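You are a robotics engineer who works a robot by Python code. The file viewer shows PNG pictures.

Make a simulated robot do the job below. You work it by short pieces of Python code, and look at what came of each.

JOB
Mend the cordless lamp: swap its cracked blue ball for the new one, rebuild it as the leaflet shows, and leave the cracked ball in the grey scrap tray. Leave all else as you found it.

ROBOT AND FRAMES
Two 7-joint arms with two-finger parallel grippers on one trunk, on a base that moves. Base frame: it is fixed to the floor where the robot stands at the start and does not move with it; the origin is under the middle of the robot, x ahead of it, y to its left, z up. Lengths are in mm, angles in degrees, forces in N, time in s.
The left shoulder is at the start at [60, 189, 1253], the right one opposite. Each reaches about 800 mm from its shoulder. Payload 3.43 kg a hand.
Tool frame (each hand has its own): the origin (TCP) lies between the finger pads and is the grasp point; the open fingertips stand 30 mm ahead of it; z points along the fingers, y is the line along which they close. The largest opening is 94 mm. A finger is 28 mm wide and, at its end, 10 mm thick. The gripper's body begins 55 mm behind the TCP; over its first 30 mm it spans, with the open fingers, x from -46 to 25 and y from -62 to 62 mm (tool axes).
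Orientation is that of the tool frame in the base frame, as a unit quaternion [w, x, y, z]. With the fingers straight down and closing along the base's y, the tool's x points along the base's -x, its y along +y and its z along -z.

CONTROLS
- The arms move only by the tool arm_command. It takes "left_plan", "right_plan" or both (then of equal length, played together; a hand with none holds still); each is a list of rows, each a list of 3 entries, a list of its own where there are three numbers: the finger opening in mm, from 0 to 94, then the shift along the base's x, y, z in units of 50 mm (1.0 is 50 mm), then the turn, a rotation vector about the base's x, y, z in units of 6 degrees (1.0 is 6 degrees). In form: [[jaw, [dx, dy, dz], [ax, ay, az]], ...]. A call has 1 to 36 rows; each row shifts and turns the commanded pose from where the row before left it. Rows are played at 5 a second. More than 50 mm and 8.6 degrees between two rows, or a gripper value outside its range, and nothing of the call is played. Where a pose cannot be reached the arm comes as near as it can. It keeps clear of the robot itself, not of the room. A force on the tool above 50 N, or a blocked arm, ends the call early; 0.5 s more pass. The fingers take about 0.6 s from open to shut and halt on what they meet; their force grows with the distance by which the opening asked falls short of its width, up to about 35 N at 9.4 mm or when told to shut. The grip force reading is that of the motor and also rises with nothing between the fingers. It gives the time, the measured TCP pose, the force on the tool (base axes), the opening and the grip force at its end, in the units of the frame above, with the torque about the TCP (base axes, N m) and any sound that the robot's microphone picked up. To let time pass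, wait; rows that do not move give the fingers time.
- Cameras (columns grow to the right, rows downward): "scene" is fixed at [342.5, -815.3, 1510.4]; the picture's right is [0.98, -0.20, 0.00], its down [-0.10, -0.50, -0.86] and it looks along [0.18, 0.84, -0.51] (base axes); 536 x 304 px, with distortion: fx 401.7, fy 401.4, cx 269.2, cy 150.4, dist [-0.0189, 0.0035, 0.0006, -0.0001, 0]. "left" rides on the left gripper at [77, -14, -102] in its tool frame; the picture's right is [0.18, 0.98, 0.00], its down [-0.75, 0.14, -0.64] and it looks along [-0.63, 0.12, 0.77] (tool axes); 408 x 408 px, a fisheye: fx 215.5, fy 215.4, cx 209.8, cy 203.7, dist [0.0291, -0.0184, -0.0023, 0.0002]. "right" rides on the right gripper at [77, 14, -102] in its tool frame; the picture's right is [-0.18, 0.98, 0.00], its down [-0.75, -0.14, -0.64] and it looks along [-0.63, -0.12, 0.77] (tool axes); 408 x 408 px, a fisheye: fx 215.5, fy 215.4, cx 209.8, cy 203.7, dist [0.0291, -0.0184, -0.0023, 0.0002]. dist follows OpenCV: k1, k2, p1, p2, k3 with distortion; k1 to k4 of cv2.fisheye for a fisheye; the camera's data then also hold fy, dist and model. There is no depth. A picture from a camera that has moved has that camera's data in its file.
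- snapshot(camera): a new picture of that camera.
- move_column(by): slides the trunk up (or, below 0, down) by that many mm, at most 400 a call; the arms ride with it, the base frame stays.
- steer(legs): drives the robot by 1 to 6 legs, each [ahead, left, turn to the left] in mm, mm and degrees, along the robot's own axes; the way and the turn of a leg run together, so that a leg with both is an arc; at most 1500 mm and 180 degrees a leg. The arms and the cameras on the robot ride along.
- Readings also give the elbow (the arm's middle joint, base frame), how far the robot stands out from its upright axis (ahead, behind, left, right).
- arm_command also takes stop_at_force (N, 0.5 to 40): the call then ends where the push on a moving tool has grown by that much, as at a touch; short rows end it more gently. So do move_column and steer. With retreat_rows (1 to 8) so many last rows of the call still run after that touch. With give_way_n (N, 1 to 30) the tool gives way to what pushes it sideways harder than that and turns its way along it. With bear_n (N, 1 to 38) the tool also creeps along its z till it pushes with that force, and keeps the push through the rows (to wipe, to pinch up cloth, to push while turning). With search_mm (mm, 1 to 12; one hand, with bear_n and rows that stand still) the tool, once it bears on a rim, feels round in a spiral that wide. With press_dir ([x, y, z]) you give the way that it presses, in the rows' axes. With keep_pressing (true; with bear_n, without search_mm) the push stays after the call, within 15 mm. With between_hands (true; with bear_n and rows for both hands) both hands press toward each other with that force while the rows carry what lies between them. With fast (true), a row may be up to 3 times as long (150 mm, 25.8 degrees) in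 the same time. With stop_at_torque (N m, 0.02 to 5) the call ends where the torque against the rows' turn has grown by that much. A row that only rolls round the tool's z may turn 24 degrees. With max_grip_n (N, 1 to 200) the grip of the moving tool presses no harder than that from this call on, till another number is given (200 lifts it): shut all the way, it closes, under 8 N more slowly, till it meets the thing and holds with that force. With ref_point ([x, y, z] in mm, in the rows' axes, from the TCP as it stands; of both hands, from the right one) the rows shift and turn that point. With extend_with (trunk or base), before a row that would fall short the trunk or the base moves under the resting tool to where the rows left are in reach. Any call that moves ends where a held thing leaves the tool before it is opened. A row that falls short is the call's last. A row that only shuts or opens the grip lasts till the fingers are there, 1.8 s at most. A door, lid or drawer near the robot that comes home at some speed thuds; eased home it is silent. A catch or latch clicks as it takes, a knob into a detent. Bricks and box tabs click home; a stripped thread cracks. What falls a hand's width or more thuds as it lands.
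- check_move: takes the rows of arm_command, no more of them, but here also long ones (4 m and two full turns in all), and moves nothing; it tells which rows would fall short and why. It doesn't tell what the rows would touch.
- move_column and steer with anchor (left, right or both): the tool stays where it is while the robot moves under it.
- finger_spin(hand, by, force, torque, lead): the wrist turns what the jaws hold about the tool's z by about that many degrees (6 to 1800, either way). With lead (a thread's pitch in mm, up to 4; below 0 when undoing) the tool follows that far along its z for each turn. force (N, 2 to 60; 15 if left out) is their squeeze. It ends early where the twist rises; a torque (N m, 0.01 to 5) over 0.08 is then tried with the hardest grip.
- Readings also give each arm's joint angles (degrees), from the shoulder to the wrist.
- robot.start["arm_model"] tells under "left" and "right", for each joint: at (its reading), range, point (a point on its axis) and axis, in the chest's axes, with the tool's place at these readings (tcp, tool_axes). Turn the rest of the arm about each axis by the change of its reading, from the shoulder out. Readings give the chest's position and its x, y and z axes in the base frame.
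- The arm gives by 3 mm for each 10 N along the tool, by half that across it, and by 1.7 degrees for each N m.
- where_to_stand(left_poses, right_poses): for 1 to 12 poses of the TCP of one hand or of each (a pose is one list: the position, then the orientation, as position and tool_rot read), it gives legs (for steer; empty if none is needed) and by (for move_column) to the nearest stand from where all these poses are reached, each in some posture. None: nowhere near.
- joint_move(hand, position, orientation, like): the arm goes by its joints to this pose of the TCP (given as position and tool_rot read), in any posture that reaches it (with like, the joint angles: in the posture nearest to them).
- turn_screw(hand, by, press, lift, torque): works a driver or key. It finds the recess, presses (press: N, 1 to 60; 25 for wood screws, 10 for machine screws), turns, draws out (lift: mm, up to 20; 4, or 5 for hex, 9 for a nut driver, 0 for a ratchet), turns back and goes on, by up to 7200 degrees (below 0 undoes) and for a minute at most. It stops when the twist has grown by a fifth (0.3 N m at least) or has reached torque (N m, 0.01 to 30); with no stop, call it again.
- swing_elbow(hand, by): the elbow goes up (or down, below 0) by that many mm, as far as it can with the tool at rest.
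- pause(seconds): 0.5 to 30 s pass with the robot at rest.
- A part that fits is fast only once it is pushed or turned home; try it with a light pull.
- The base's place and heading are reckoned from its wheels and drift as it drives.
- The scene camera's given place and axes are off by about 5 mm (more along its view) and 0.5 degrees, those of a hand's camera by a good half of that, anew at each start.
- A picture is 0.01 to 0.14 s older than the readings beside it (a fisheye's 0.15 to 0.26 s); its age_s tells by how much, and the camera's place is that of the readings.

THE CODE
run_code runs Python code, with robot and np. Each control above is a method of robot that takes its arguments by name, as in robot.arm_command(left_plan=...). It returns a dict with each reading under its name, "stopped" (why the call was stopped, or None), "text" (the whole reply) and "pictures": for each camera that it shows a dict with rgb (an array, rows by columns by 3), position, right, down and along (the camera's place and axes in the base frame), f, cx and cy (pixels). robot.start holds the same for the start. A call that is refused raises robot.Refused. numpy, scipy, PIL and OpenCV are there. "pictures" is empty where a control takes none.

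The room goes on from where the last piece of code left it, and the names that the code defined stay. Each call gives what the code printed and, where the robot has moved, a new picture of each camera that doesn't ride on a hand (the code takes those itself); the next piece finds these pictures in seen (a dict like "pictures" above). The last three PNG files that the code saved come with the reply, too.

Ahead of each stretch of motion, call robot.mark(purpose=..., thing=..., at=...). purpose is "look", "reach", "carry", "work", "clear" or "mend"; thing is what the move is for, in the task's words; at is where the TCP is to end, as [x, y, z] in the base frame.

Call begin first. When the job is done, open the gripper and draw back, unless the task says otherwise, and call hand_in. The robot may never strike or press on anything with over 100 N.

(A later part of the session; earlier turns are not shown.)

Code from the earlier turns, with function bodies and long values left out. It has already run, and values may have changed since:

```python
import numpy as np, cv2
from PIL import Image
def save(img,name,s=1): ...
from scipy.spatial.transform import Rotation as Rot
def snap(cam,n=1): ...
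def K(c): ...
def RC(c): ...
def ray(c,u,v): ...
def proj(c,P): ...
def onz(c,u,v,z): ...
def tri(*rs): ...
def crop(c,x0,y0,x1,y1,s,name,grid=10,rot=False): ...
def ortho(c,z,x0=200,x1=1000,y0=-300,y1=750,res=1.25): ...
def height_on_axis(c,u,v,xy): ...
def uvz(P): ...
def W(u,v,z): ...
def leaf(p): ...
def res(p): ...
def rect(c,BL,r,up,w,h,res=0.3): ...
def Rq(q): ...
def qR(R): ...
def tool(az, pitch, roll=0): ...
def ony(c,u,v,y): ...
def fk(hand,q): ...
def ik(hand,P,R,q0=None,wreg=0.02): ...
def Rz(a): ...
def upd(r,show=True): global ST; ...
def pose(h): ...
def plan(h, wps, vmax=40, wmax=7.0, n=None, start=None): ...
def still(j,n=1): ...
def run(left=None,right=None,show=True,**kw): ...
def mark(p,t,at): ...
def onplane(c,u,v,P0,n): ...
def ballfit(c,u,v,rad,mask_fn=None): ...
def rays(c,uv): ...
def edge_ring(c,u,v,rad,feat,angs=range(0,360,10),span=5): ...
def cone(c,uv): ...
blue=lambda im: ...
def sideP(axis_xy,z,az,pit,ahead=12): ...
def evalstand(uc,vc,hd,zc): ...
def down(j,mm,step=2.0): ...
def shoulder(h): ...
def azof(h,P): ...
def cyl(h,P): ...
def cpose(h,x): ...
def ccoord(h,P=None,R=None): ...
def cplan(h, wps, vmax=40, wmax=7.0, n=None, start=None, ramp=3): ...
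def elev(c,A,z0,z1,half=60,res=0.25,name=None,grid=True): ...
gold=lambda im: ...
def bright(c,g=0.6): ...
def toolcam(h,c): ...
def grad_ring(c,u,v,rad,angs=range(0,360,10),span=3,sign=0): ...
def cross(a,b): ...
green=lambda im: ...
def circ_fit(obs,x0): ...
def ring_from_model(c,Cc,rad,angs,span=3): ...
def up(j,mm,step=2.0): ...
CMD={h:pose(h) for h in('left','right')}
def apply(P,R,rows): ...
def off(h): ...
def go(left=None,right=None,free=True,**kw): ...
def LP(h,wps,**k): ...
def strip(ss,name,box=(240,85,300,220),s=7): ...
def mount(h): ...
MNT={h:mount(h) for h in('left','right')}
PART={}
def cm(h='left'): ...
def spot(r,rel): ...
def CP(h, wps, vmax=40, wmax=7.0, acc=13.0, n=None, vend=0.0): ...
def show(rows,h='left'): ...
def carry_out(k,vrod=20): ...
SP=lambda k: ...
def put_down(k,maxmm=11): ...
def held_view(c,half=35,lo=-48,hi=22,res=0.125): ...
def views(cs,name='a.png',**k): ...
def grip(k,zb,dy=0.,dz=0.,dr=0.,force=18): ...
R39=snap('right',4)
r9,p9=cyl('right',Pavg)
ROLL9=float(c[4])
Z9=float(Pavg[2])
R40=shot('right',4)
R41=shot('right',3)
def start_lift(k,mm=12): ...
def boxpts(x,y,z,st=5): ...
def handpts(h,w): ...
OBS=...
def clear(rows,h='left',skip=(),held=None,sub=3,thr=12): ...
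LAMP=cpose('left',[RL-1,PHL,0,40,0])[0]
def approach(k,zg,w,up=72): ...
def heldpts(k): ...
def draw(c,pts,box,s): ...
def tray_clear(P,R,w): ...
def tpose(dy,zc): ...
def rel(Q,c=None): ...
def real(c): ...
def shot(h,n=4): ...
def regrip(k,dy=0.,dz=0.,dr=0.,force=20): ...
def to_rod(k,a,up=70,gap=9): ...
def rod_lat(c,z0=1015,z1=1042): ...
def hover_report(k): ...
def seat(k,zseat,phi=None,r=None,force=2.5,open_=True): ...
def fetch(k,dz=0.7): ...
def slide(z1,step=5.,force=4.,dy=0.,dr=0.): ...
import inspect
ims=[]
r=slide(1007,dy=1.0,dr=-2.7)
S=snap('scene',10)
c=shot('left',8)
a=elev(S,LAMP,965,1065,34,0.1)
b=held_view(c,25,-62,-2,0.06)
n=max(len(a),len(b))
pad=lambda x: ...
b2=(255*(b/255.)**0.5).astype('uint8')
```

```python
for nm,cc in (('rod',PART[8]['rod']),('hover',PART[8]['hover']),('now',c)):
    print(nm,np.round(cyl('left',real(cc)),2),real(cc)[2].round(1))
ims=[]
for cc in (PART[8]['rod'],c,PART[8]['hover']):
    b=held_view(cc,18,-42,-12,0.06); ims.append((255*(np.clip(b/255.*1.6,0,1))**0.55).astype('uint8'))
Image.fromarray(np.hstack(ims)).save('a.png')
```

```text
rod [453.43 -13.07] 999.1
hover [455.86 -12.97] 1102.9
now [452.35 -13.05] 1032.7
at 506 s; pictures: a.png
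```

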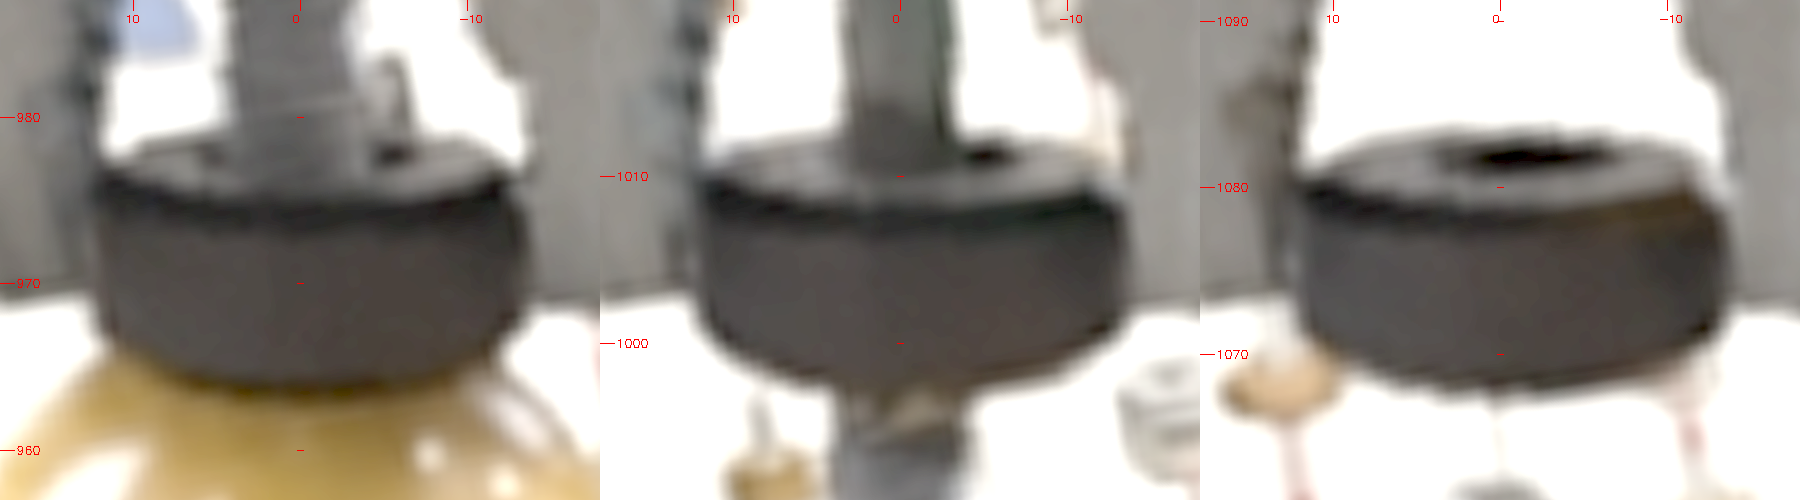

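```python
r=slide(1007,dy=1.1,dr=0.6)
c=shot('left',3); views([PART[8]['rod'],c])
```

```text
t506.9 left cmd uvz [ 542.9  -46.6 1032.9] cyl [ 4.5410e+02 -1.2500e+01  1.0329e+03  4.0000e+01  2.0000e-01] read-cmd [-1.2 -3.3  0.6] ang [0.2 0.1 0.3] F [-2.7, 0.0, 0.3] T [0.03, 0.06, 0.04] w 26.1 g 16.8 q [-40.9, 18.2, 51.0, 100.1, 0.8, -39.3, -0.4] trunk 1250.3
  STOP stopped in row 2 (left hand): the force on the tool changed by as much as was asked; the commanded pose now lies on the row's line, as far along as the tool got {'stopped in row 2 (left hand)': "the force on the tool changed by as much as was asked; the commanded pose now lies on the row's line, as far along as the tool got"}
at 507 s; pictures: scene, a.png
```

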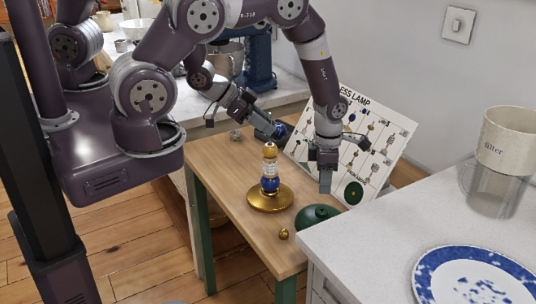

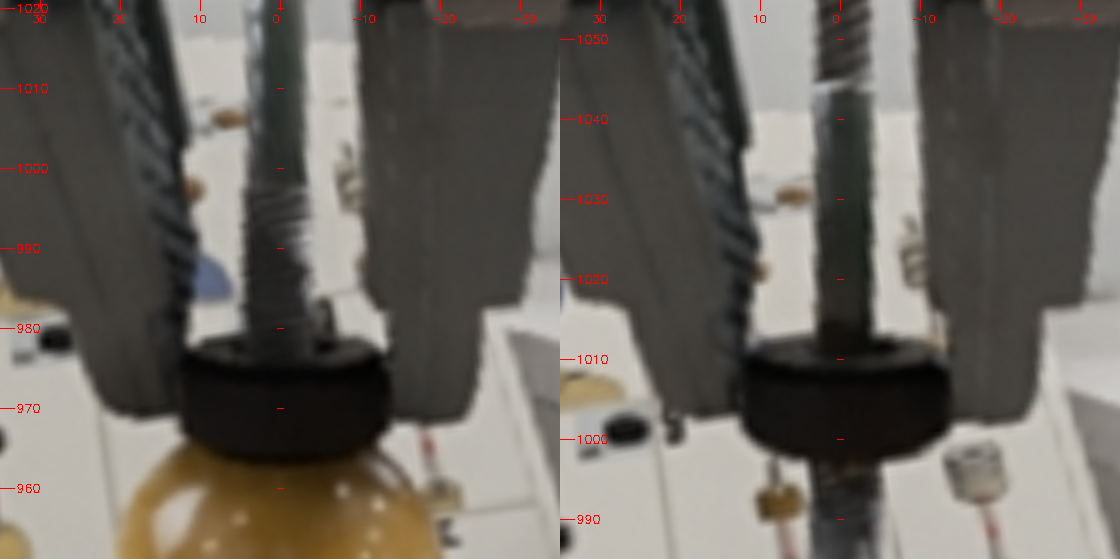

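```python
go(left=[[0.,[float(x) for x in Rz(cm()[1])@np.array([-2.3,-0.2,0.6])/50],[0,0,0]]],free=False)
r=slide(1007)
c=shot('left',3); views([PART[8]['rod'],c])
```

```text
t508.2 left cmd uvz [ 540.8  -45.7 1033.5] cyl [ 4.5180e+02 -1.2500e+01  1.0335e+03  4.0000e+01  2.0000e-01] read-cmd [-2.1 -1.3  0.4] ang [ 0.2 -0.   0.2] F [0.6, -0.5, 0.3] T [-0.01, 0.0, -0.02] w 26.1 g 16.5 q [-40.6, 17.8, 51.4, 100.6, 0.4, -39.8, -0.3] trunk 1250.3
t509.7 left cmd uvz [ 540.8  -45.7 1007. ] cyl [ 4.518e+02 -1.250e+01  1.007e+03  4.000e+01  2.000e-01] read-cmd [-1.2 -1.9 -0.4] ang [ 0.2 -0.   0.2] F [0.7, -0.8, 0.7] T [-0.01, -0.01, 0.0] w 26.1 g 16.1 q [-40.9, 22.6, 52.9, 97.2, 0.7, -42.8, -0.3] trunk 1250.3
at 510 s; pictures: scene, a.png
```

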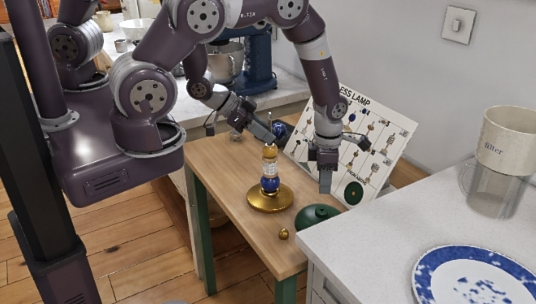

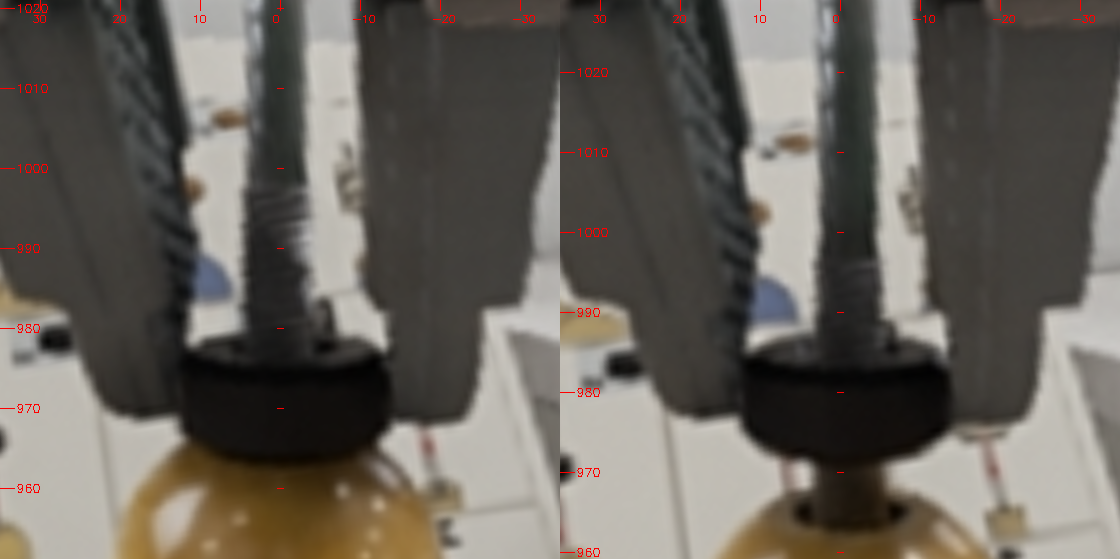

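```python
ok=seat(8,999.3); print(ok)
views([PART[8]['rod'],PART[8]['seated'],PART[8].get('done',PART[8]['seated'])])
```

```text
t511.4 left cmd uvz [ 540.8  -45.7 1000.1] cyl [ 4.5180e+02 -1.2500e+01  1.0001e+03  4.0000e+01  2.0000e-01] read-cmd [-2.7 -1.3  0.6] ang [ 0.2 -0.   0.2] F [0.1, -0.5, -0.2] T [-0.01, 0.0, -0.02] w 26.1 g 16.3 q [-40.8, 23.7, 53.4, 96.4, 0.6, -43.6, -0.2] trunk 1250.3
  STOP stopped in row 6 (left hand): the force on the tool changed by as much as was asked; the commanded pose now lies on the row's line, as far along as the tool got {'stopped in row 6 (left hand)': "the force on the tool changed by as much as was asked; the commanded pose now lies on the row's line, as far along as the tool got"}
seat z 1000.1 expected 999.3
t512.2 left cmd uvz [ 540.8  -45.7 1000.1] cyl [ 4.5180e+02 -1.2500e+01  1.0001e+03  4.0000e+01  2.0000e-01] read-cmd [-0.9  0.1  0.3] ang [0.2 0.1 0.3] F [0.09, -0.28, 0.4] T [0.0, -0.01, -0.02] w 42.1 g 0.2 q [-40.6, 23.7, 53.3, 96.4, 0.4, -43.4, -0.3] trunk 1250.3
True
at 512 s; pictures: scene, a.png
```

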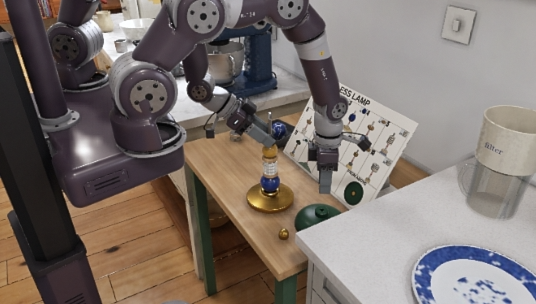

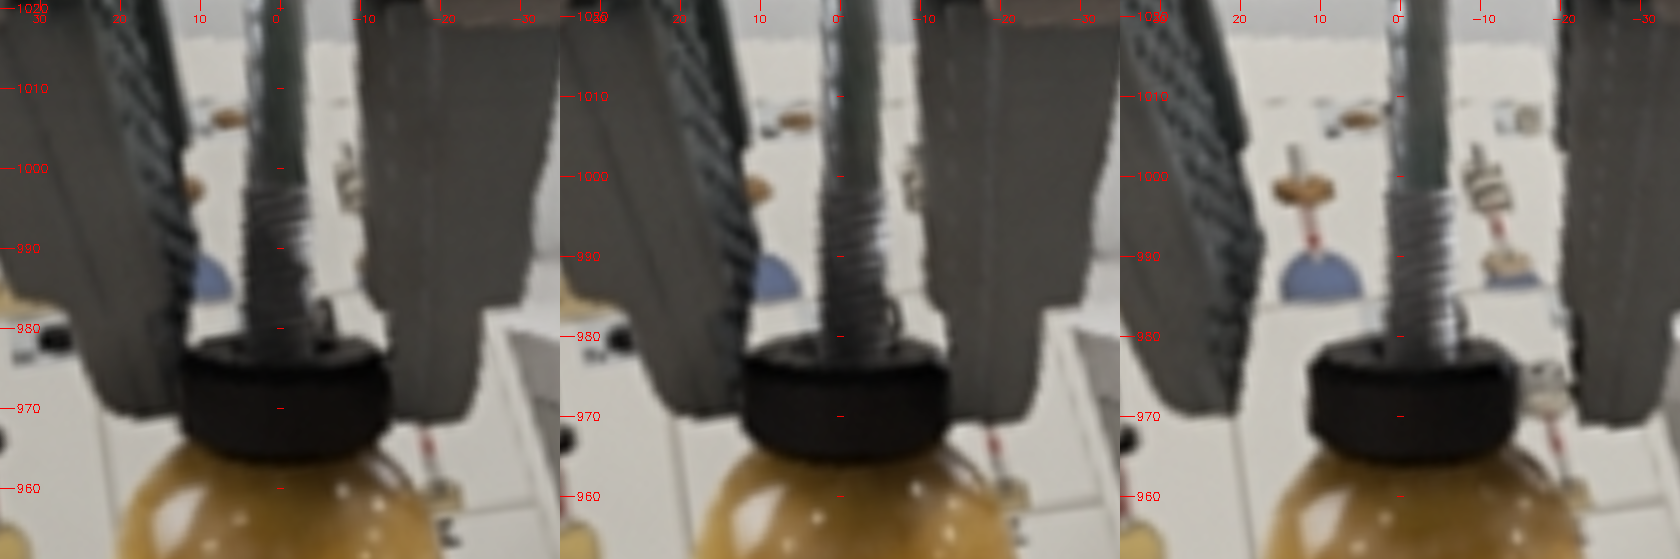

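```python
OBS['stack']=(LAMP,21.5,864,966); OBS['ring']=(LAMP,13.5,966,978)
R50=shot('right',8)
names=[k for k in globals() if k[0]=='R' and k[1:].isdigit()]; print(sorted(names,key=lambda s:int(s[1:])))
strip([R40,R41,R50],'a.png',(160,120,260,230),6)
```

```text
['R0', 'R1', 'R2', 'R3', 'R4', 'R5', 'R6', 'R7', 'R8', 'R9', 'R10', 'R11', 'R12', 'R13', 'R14', 'R15', 'R18', 'R19', 'R20', 'R21', 'R22', 'R23', 'R24', 'R25', 'R26', 'R27', 'R28', 'R35', 'R36', 'R37', 'R38', 'R39', 'R40', 'R41', 'R50']
at 512 s; pictures: a.png
```

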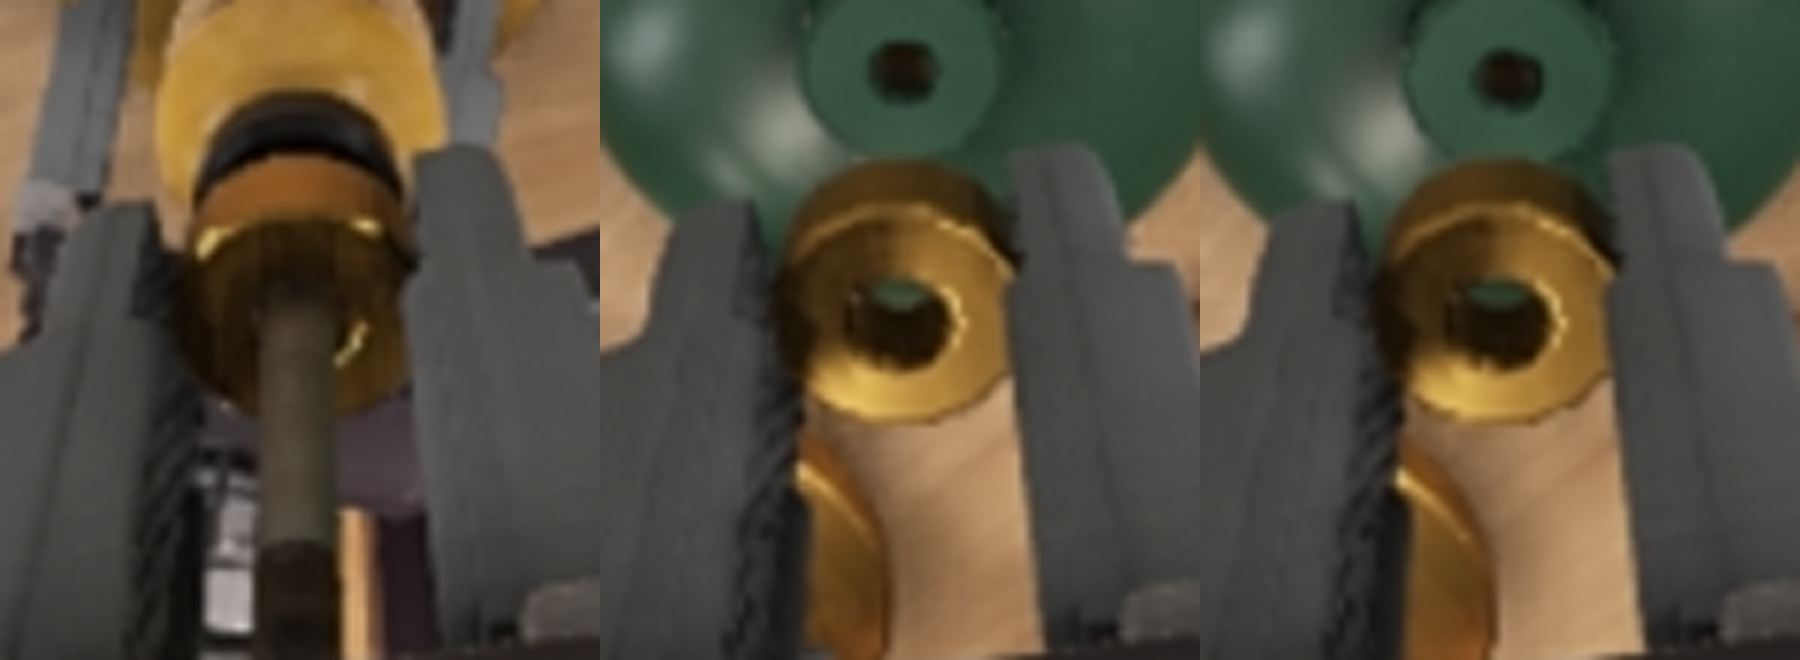

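```python
L50=shot('left',10); S50=snap('scene',10)
Pr,Rr=CMD['right']; pc=Pr+Rr@np.array([0,0,28.])
print(proj(L50,pc),proj(S50,pc)); print(Rr.round(3))
u,v=np.ravel(proj(L50,pc))[:2]; crop(L50,int(u-25),int(v-25),int(u+25),int(v+25),16,'a.png',False)
u,v=np.ravel(proj(S50,pc))[:2]; crop(S50,int(u-20),int(v-25),int(u+20),int(v+15),20,'b.png',False)
def gam(c,g=0.6,k=1.2):
    d=dict(c); d['rgb']=255*np.clip(np.asarray(c['rgb'],float)/255*k,0,1)**g; return d
strip([gam(R39),gam(R40),gam(R50)],'c.png',(180,135,240,200),10)
print(MNT['right'])
```

```text
[[127.41599966 117.9832567 ]] [[326.23759663 187.82728579]]
[[ 0.96  -0.281 -0.   ]
 [-0.281 -0.96  -0.   ]
 [-0.     0.    -1.   ]]
{'position': array([  77.,   14., -102.]), 'right': array([-1.84595148e-01,  9.82814369e-01,  7.40116306e-04]), 'down': array([-0.75391414, -0.14111923, -0.64163762]), 'along': array([-0.63050623, -0.11900118,  0.76700757]), 'f': 215.5, 'cx': 209.8, 'cy': 203.7, 'fy': 215.4, 'dist': array([ 0.0291, -0.0184, -0.0023,  0.0002]), 'model': 'fisheye', 'age_s': 0.219, 'rgb': array([[[0.5 , 0.5 , 0.5 ],
        [0.25, 0.25, 0.  ],
        [0.25, 0.  , 0.25],
        ...,
        [0.25, 0.25, 0.25],
        [0.25, 0.  , 0.  ],
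        [0.75, 0.  , 0.25]],

       [[0.5 , 0.25, 0.25],
        [0.  , 0.  , 0.  ],
        [0.  , 0.  , 0.25],
        ...,
        [0.5 , 0.75, 0.5 ],
        [0.5 , 0.25, 0.25],
        [0.5 , 0.  , 0.  ]],

       [[0.25, 0.25, 0.75],
        [0.25, 0.  , 0.5 ],
        [0.  , 0.25, 0.  ],
        ...,
        [1.25, 1.  , 0.75],
        [0.75, 0.25, 0.25],
        [0.25, 0.25, 0.  ]],

       ...,

       [[0.5 , 0.25, 0.25],
        [0.25, 0.  , 0.  ],
        [0.25, 0.25, 0.25],
        ...,
        [0.  , 0.  , 0.  ],
        [0.5 , 0.75, 0.75],
        [0.  , 0.5 , 0.5 ]],

       [[0.25, 0.  , 0.  ],
        [0.  , 0.  , 0.  ],
        [0.  , 0.  , 0.  ],
        ...,
        [0.25, 0.25, 0.75],
        [0.  , 0.25, 0.  ],
        [0.  , 0.5 , 0.5 ]],

       [[0.25, 0.25, 0.5 ],
        [0.  , 0.  , 0.  ],
        [0.25, 0.5 , 0.25],
        ...,
        [0.  , 0.  , 0.  ],
        [0.  , 0.  , 0.25],
        [0.25, 0.25, 0.5 ]]], shape=(408, 408, 3))}
at 512 s; pictures: a.png, b.png, c.png
```

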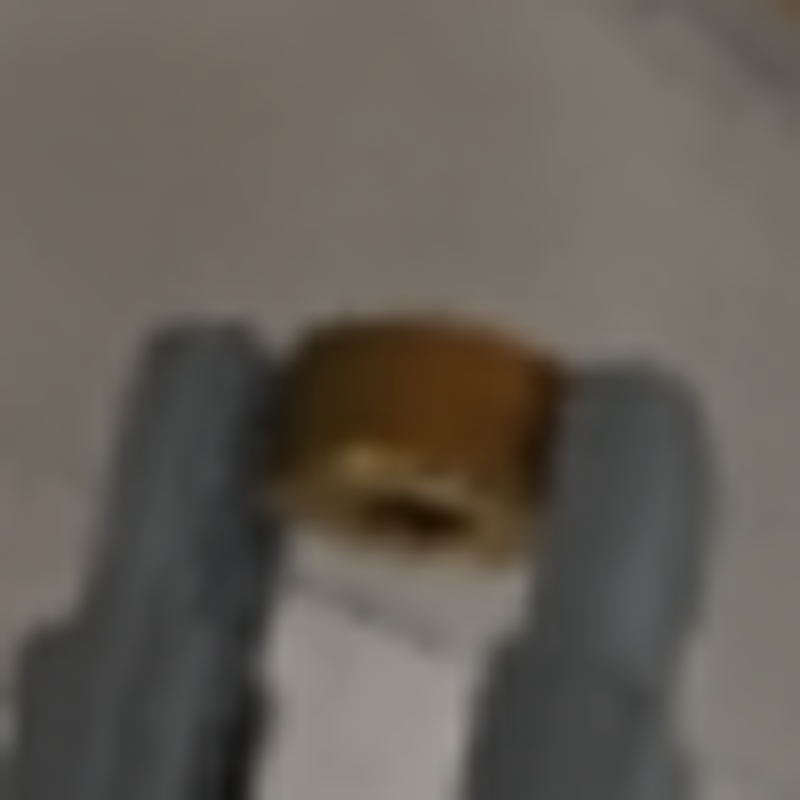

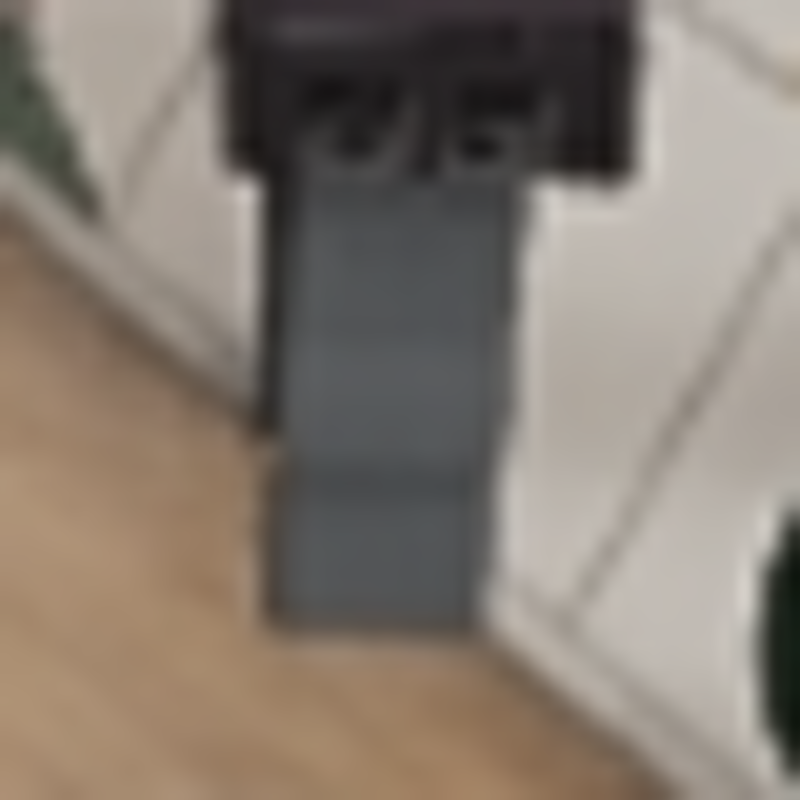

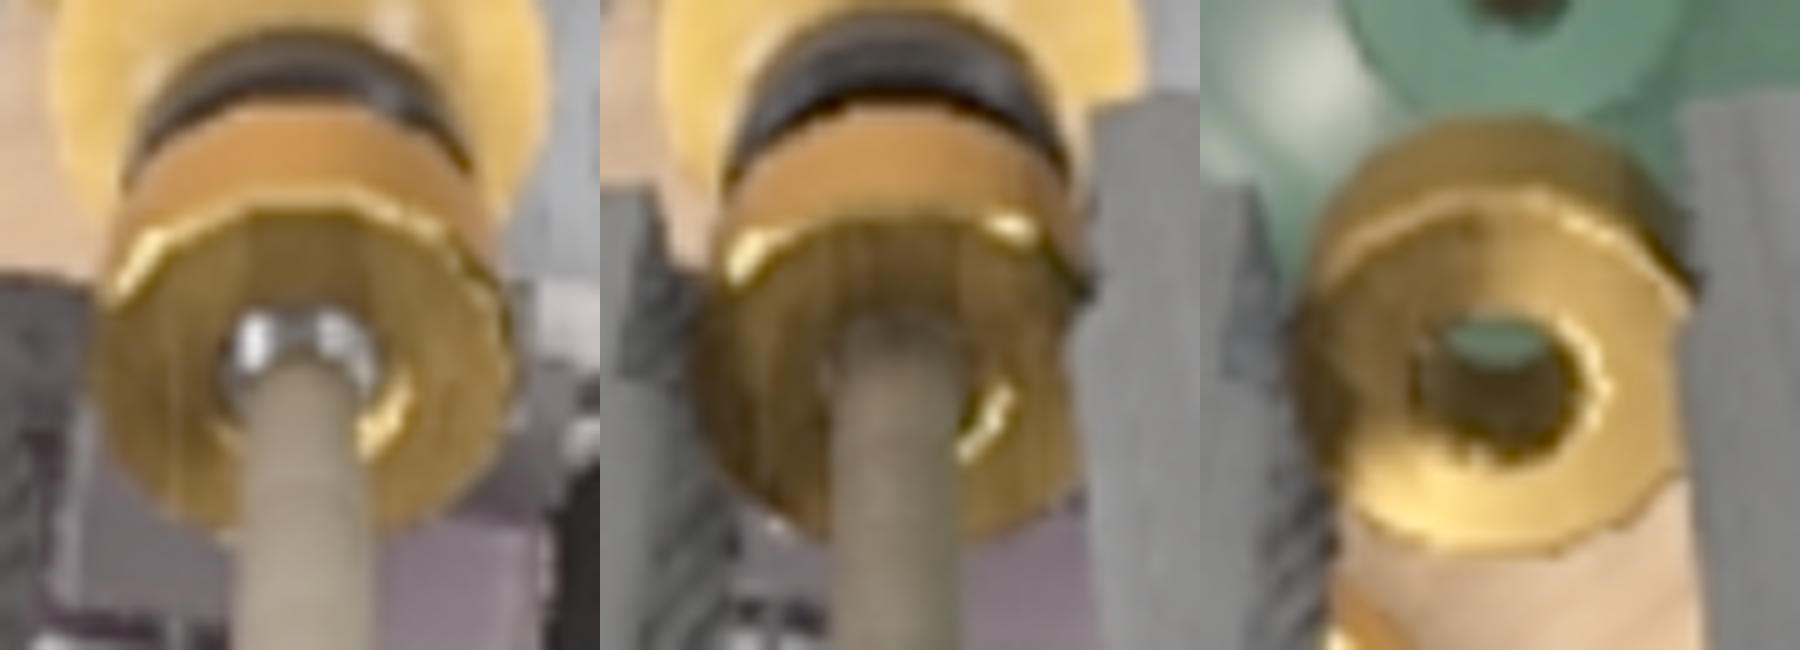

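```python
from scipy.optimize import least_squares
TC={k:MNT['right'][k] for k in MNT['right'] if k!='rgb'}
def px(p,x0): return np.array([(p[0]-x0)/10+180-0.5,p[1]/10+135-0.5])
# hand-picked outline points (strip coordinates)
pts={'R39':dict(x0=0,top=[(95,370),(105,430),(140,490),(200,532),(400,528),(460,490),(500,430),(516,370)],cham=[(120,285),(150,240),(200,213),(260,195),(330,192),(390,208),(440,235),(485,285)],bot=[(130,185),(180,138),(240,110),(300,100),(360,104),(420,132),(470,178)]),
     'R50':dict(x0=1200,top=[(1350,505),(1400,540),(1460,555),(1530,553),(1600,530),(1660,490)],cham=[(1335,270),(1380,232),(1440,205),(1510,192),(1570,205),(1630,240),(1680,300)],bot=[(1325,220),(1365,165),(1430,128),(1500,113),(1570,125),(1630,165),(1675,225)],
                hb=[(1452,335),(1480,355),(1510,362),(1540,353),(1562,335)],ht=[(1470,320),(1510,314),(1550,322),(1578,355),(1584,395),(1565,440),(1510,464),(1455,445)])}
th=np.linspace(0,2*np.pi,361)
def circ(cen,Rm,rad,h): return cen+(np.stack([rad*np.cos(th),rad*np.sin(th),np.full_like(th,h)],1))@Rm.T
def dist(Q,p): 
    q=proj(TC,Q); d=np.linalg.norm(q-p,axis=1); i=d.argmin(); cen=q.mean(0); return d[i]*np.sign(np.linalg.norm(p-cen)-np.linalg.norm(q[i]-cen))
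def res(x):
    H,rad,ch,rh=x[:4]; out=[]
    for nm,(cen,tl) in (('R39',(x[4:7],0.)),('R50',(x[7:10],x[10]))):
        Rm=Rot.from_rotvec([0,np.radians(tl),0]).as_matrix(); D=pts[nm]
        for key,(rr,hh) in dict(top=(rad-0.4,-H/2+0.3),cham=(rad-ch,-H/2+0.4),bot=(rad-0.3,H/2-0.4),hb=(rh,H/2-0.5),ht=(rh,-H/2+0.5)).items():
            Q=circ(cen,Rm,rr,hh)
            for p in D.get(key,[]): out.append(dist(Q,px(p,D['x0'])))
    out+=[(rad-14.3)*10,(ch-0.5)*3]
    return np.array(out)
f=least_squares(res,[14,14.3,.5,5.3,0,0,28,0,0,28,-6],diff_step=1e-3,x_scale=1.0); print(f.x.round(2),np.abs(f.fun).mean())
COL=f.x
Rm=Rot.from_rotvec([0,np.radians(COL[10]),0]).as_matrix(); print('axis',Rm[:,2].round(3),'bottom centre',(COL[7:10]+Rm[:,2]*COL[0]/2).round(1),'top centre',(COL[7:10]-Rm[:,2]*COL[0]/2).round(1))
```

```text
[15.79 14.33  0.23  5.82  2.53 -0.12 28.41  0.25 -0.69 30.82 -2.98] 0.26675729505196216
axis [-0.052 -0.     0.999] bottom centre [-0.2 -0.7 38.7] top centre [ 0.7 -0.7 22.9]
at 512 s; pictures: none, as the robot has not moved
```

```python
for tl in (2,0,-3,-6,-9,-12):
    g=least_squares(lambda y:res(np.append(y,tl)),COL[:10],diff_step=1e-3); print(tl,g.x.round(2),'rms',np.sqrt((g.fun**2).mean()).round(3))
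def over(c,cen,tl,H=COL[0],rad=COL[1],rh=COL[3],box=(180,135,240,200),s=10):
    im=np.clip(gam(c)['rgb'],0,255).astype('uint8')[box[1]:box[3],box[0]:box[2]]; im=cv2.resize(im,None,fx=s,fy=s,interpolation=cv2.INTER_CUBIC).copy()
    Rm=Rot.from_rotvec([0,np.radians(tl),0]).as_matrix()
    for rr,hh,col in ((rad-.3,-H/2+.4,(255,0,0)),(rad-.3,H/2-.4,(0,0,255)),(rh,-H/2+.5,(255,0,0)),(rh,H/2-.5,(0,0,255))):
        for q in proj(TC,circ(cen,Rm,rr,hh))[::6]: cv2.circle(im,(int((q[0]+.5-box[0])*s),int((q[1]+.5-box[1])*s)),2,col,-1)
    return im
Image.fromarray(np.hstack([over(R39,COL[4:7],0),over(R40,COL[7:10],3),over(R50,COL[7:10],COL[10])])).save('a.png')
```

```text
2 [13.42 14.29  0.39  5.81  4.36  0.24 24.54  3.03 -0.27 25.97] rms 0.447
0 [14.23 14.3   0.35  5.8   3.76  0.12 25.85  1.95 -0.41 27.83] rms 0.361
-3 [15.79 14.33  0.23  5.82  2.53 -0.12 28.41  0.25 -0.69 30.82] rms 0.322
-6 [16.24 14.29  0.36  5.6   2.96 -0.04 27.87  0.14 -0.62 30.85] rms 0.389
-9 [17.06 14.3   0.42  5.47  2.6  -0.12 28.85 -0.37 -0.7  31.6 ] rms 0.56
-12 [17.59 14.3   0.53  5.3   2.34 -0.16 29.56 -0.61 -0.67 31.82] rms 0.777
at 512 s; pictures: a.png
```

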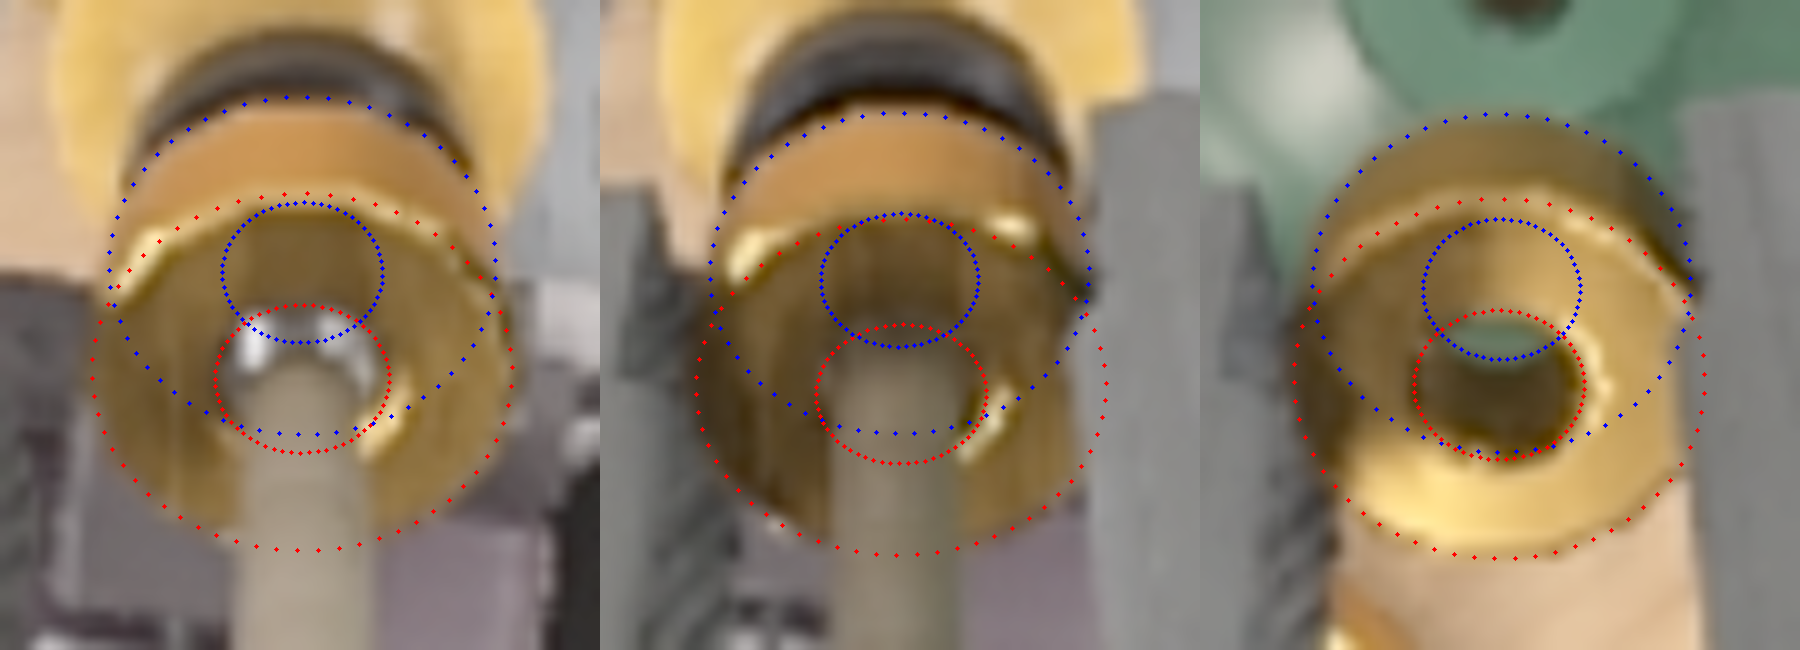

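```python
rows=CP('left',[(437.2,-12.7,992,40,0,75,10,20),(437.2,-12.85,835.5,40,0,75,0,34)],vmax=34)
show(rows); b=clear(rows)
print(r9,p9,ROLL9,Z9)
```

```text
9 (447,-12.6,998) (438,-12.7,988) (437,-12.7,970) (437,-12.7,943) (437,-12.8,913) (437,-12.8,882) (437,-12.8,856) (437,-12.8,841) (437,-12.8,836)
tight: {('finger', 'foot'): (7.8, 9), ('finger', 'ball'): (8.3, 9), ('finger', 'stack'): (2.6, 1), ('finger', 'ring'): (8.1, 1)}
362.0273858770087 39.45720749249241 -150.31021854053125 1023.8898735760671
at 512 s; pictures: none, as the robot has not moved
```

```python
mark('reach','lamp foot',cpose('left',[437.2,-12.85,835.5,40,0])[0])
go(left=rows,max_grip_n=200)
LFOOT=(CMD['left'][0].copy(),CMD['left'][1].copy())
mark('work','lamp foot (hold it down)',LFOOT[0]-np.array([0,0,6]))
r=go(left=still(75,5),bear_n=15,press_dir=[0,0,-1],keep_pressing=True)
CMD['left']=(LFOOT[0]+np.array([0,0,-9.5]),LFOOT[1])
rows=CP('right',[(403,13.35,1040,90,ROLL9,0,50),(385,27,1135,90,ROLL9,0,40),(r9,p9,1130,90,ROLL9,0,12),(r9,p9,1108,90,ROLL9,0,0,12)],vmax=42)
show(rows,'right')
hp=np.array([[14.3*np.cos(a),14.3*np.sin(a),z] for a in np.linspace(0,6.28,12) for z in (23,39)])
b=clear(rows,'right',held=hp)
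```

```text
t514.3 left cmd uvz [526.9 -40.5 835.5] cyl [437.2 -12.8 835.5  40.    0. ] read-cmd [-1.6 -1.4  1.6] ang [ 0.1 -0.2  0.4] F [-0.5, 0.0, -0.3] T [0.0, 0.03, -0.04] w 74.8 g 0.1 q [-41.3, 57.1, 56.7, 70.8, 1.1, -54.9, -0.1] trunk 1250.3
t515.5 left cmd uvz [526.9 -40.5 831.6] cyl [437.2 -12.8 831.6  40.    0. ] read-cmd [-1.6 -2.6  0.7] ang [ 0.4 -0.8  0.4] F [-2.3, 0.16, 11.01] T [0.18, -0.13, 0.08] w 75.1 g 1.3 q [-41.5, 58.8, 56.4, 69.5, 1.6, -55.5, -0.5] trunk 1251.3
  STOP None {'left_still pressing with': 15}
12 (403,13.4,936) (403,13.4,955) (403,13.4,987) (402,14.2,1028) (398,17.0,1064) (393,21.1,1094) (387,25.5,1121) (377,31.2,1133) (369,35.9,1131) (363,38.9,1128) (362,39.5,1114) (362,39.5,1108)
tight: {('held', 'rod'): (11.3, 12)}
at 516 s; pictures: scene
```

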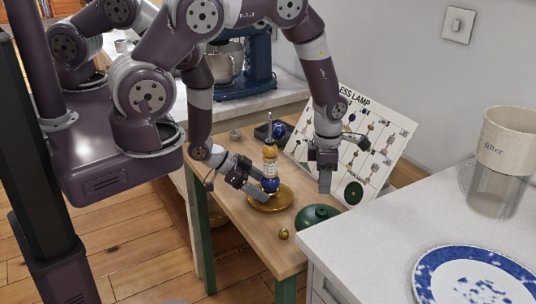

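```python
mark('carry','brass collar',cpose('right',[r9,p9,1021,90,ROLL9])[0])
r=go(right=rows)
R51=shot('right',8); S51=snap('scene',10)
def marks(c,zs,box=(170,100,250,210),s=9,A=None):
    A=LAMP if A is None else A
    im=np.clip(gam(c)['rgb'],0,255).astype('uint8')[box[1]:box[3],box[0]:box[2]]; im=cv2.resize(im,None,fx=s,fy=s,interpolation=cv2.INTER_CUBIC).copy()
    P,R=c['cmd']
    for z in zs:
        q=proj(c,[P[0],P[1],z])[0]; p=(int((q[0]+.5-box[0])*s),int((q[1]+.5-box[1])*s)); cv2.drawMarker(im,p,(255,0,0),cv2.MARKER_CROSS,12,1); cv2.putText(im,str(z),(p[0]+50,p[1]),0,.45,(255,0,0),1)
    return im
a=marks(R51,[977,999,1044,1060]); b=elev(S51,LAMP,1010,1130,45,0.125)
n=max(len(a),len(b)); pad=lambda x:np.pad(x,((0,n-len(x)),(0,0),(0,0)))
Image.fromarray(np.hstack([pad(a),pad(b)])).save('a.png')
```

```text
t518.4 right cmd uvz [ 553.2  -55.7 1108. ] cyl [ 362.    39.5 1108.    90.  -150.3] read-cmd [-1.   0.4  0.1] ang [-0.3 -0.5 -0.1] F [0.6, -0.2, -0.2] T [0.01, 0.0, -0.03] w 28.0 g 27.9 q [-11.9, 12.4, 28.7, 100.2, -0.7, 38.6, -149.3] trunk 1251.3
  STOP None {'left_still pressing with': 15}
at 518 s; pictures: scene, a.png
```

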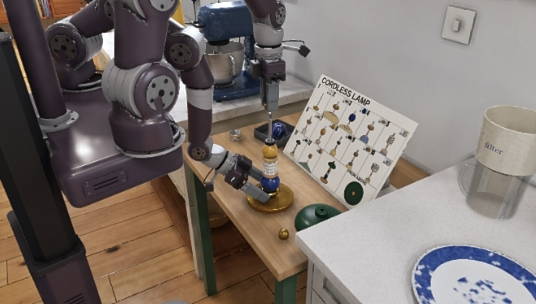

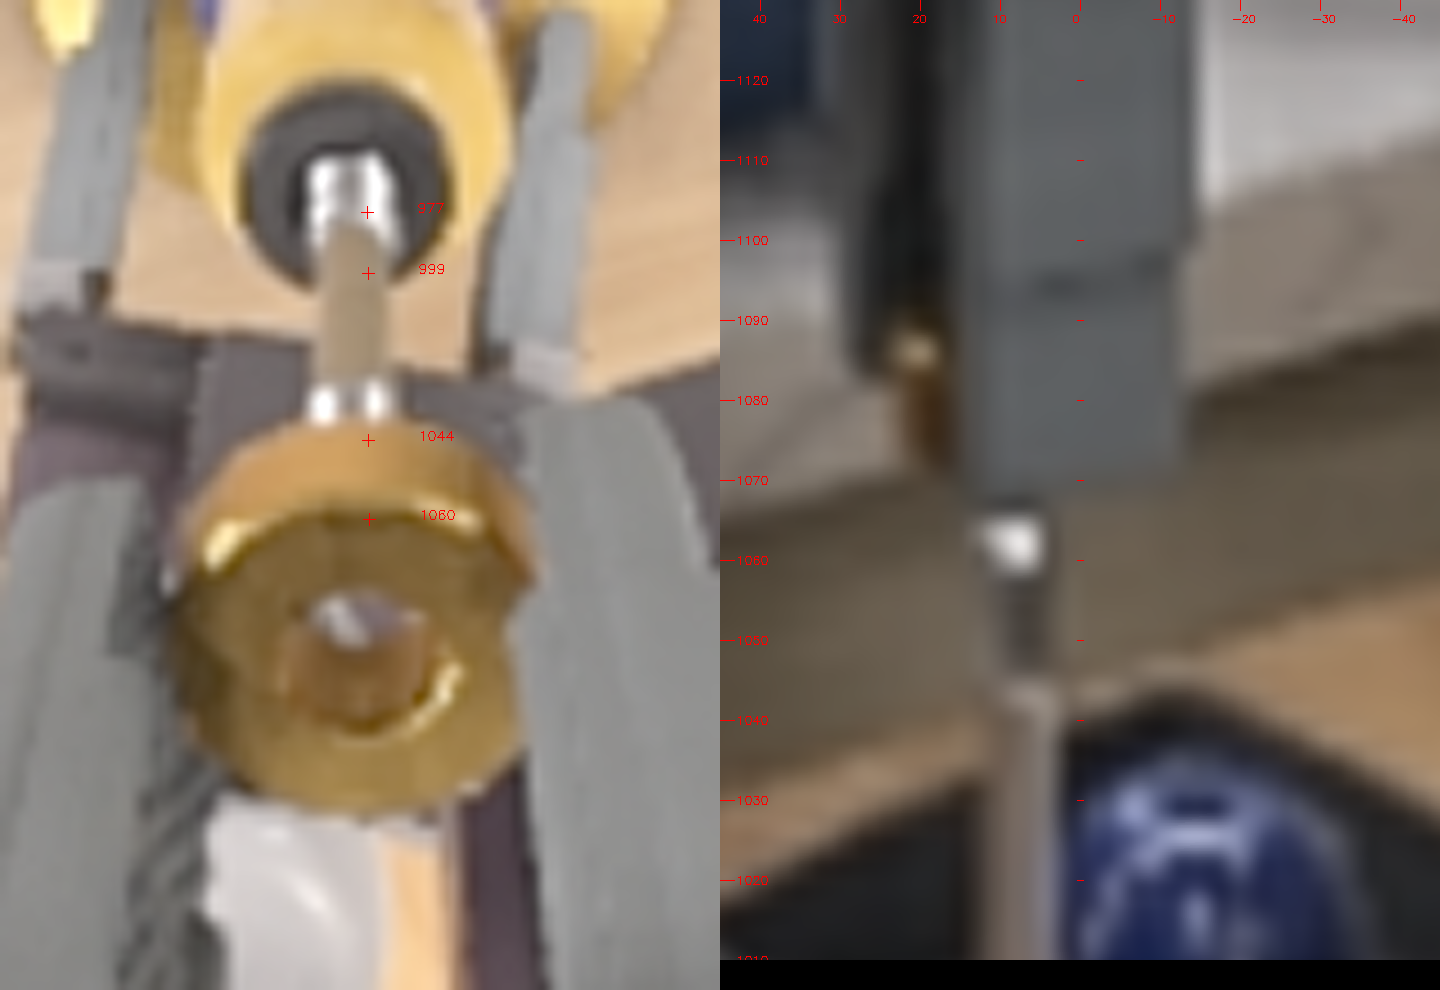

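```python
def rslide(z1,dx=0.,dy=0.,force=4,step=4.5,j=0.):
    P,R=CMD['right']; dz=z1-P[2]; n=max(1,int(np.ceil(abs(dz)/step)))
    rows=[[j,[0,0,dz/n/50],[0,0,0]] for _ in range(n)]
    d=R[:,0]*dx+R[:,1]*dy; rows[0][1][0]=float(d[0]/50); rows[0][1][1]=float(d[1]/50)
    return go(right=rows,stop_at_force=force,free=False)
r=rslide(1043,dx=0.5,dy=-0.5)
R52=shot('right',8); S52=snap('scene',10)
a=marks(R52,[977,999,1020,1044],box=(170,110,250,220)); b=elev(S52,LAMP,950,1070,45,0.125)
n=max(len(a),len(b)); Image.fromarray(np.hstack([pad(a),pad(b)])).save('a.png')
```

```text
t521.9 right cmd uvz [ 553.7  -55.3 1043. ] cyl [ 362.7   39.5 1043.    90.  -150.3] read-cmd [-0.6  0.5  1. ] ang [ 0.  -0.5 -0. ] F [0.1, -1.2, -0.2] T [0.01, 0.0, 0.04] w 28.0 g 27.8 q [-12.0, 19.6, 33.4, 98.1, -0.5, 28.4, -149.4] trunk 1251.3
  STOP None {'left_still pressing with': 15}
at 522 s; pictures: scene, a.png
```

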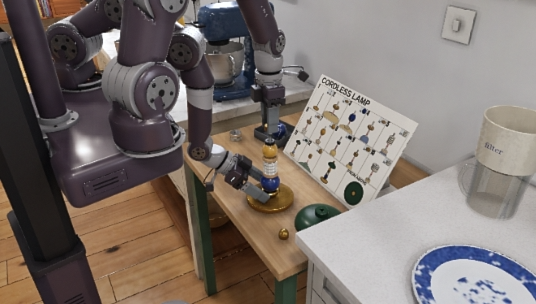

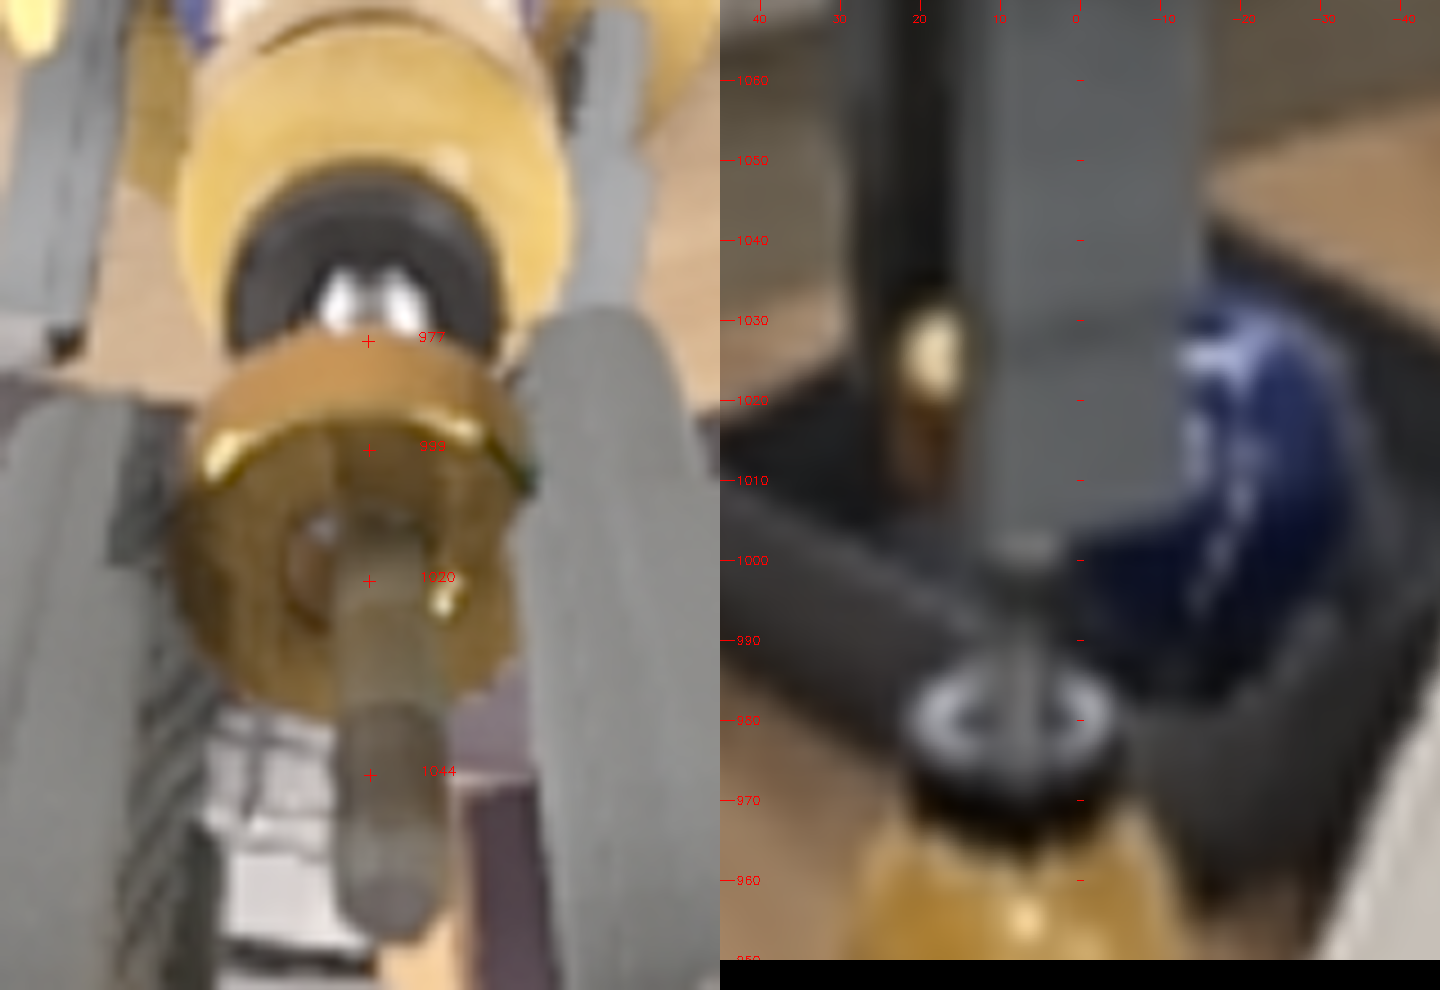

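```python
r=rslide(1027,dx=-0.2,dy=1.6,step=3.2)
if not r['stopped']:
    r=go(right=down(0,14,1.6),stop_at_force=3)
R53=shot('right',8); S53=snap('scene',10)
a=marks(R53,[977,999,1020,1044],box=(170,120,250,230)); b=elev(S53,LAMP,930,1050,45,0.125)
n=max(len(a),len(b)); Image.fromarray(np.hstack([pad(a),pad(b)])).save('a.png')
```

```text
t523.4 right cmd uvz [ 553.3  -56.8 1027. ] cyl [ 361.7   39.3 1027.    90.  -150.5] read-cmd [-1.8  1.1  0.4] ang [ 0.2 -0.4 -0. ] F [-0.3, 0.6, -1.1] T [-0.01, -0.01, 0.04] w 28.0 g 27.7 q [-11.7, 21.4, 34.6, 97.5, -0.4, 26.0, -149.8] trunk 1251.3
  STOP None {'left_still pressing with': 15}
t525.4 right cmd uvz [ 553.3  -56.8 1017.6] cyl [ 361.7   39.3 1017.6   90.  -150.5] read-cmd [-0.8 -0.8  0.2] ang [ 0.2 -0.4 -0. ] F [-0.8, 0.2, -1.6] T [0.01, 0.02, 0.05] w 28.0 g 27.1 q [-11.7, 22.3, 35.2, 97.2, -0.4, 24.8, -149.8] trunk 1250.7
  STOP stopped in row 7 (right hand): the force on the tool changed by as much as was asked; the commanded pose now lies on the row's line, as far along as the tool got {'left_still pressing with': 15, 'stopped in row 7 (right hand)': "the force on the tool changed by as much as was asked; the commanded pose now lies on the row's line, as far along as the tool got"}
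at 525 s; pictures: scene, a.png
```

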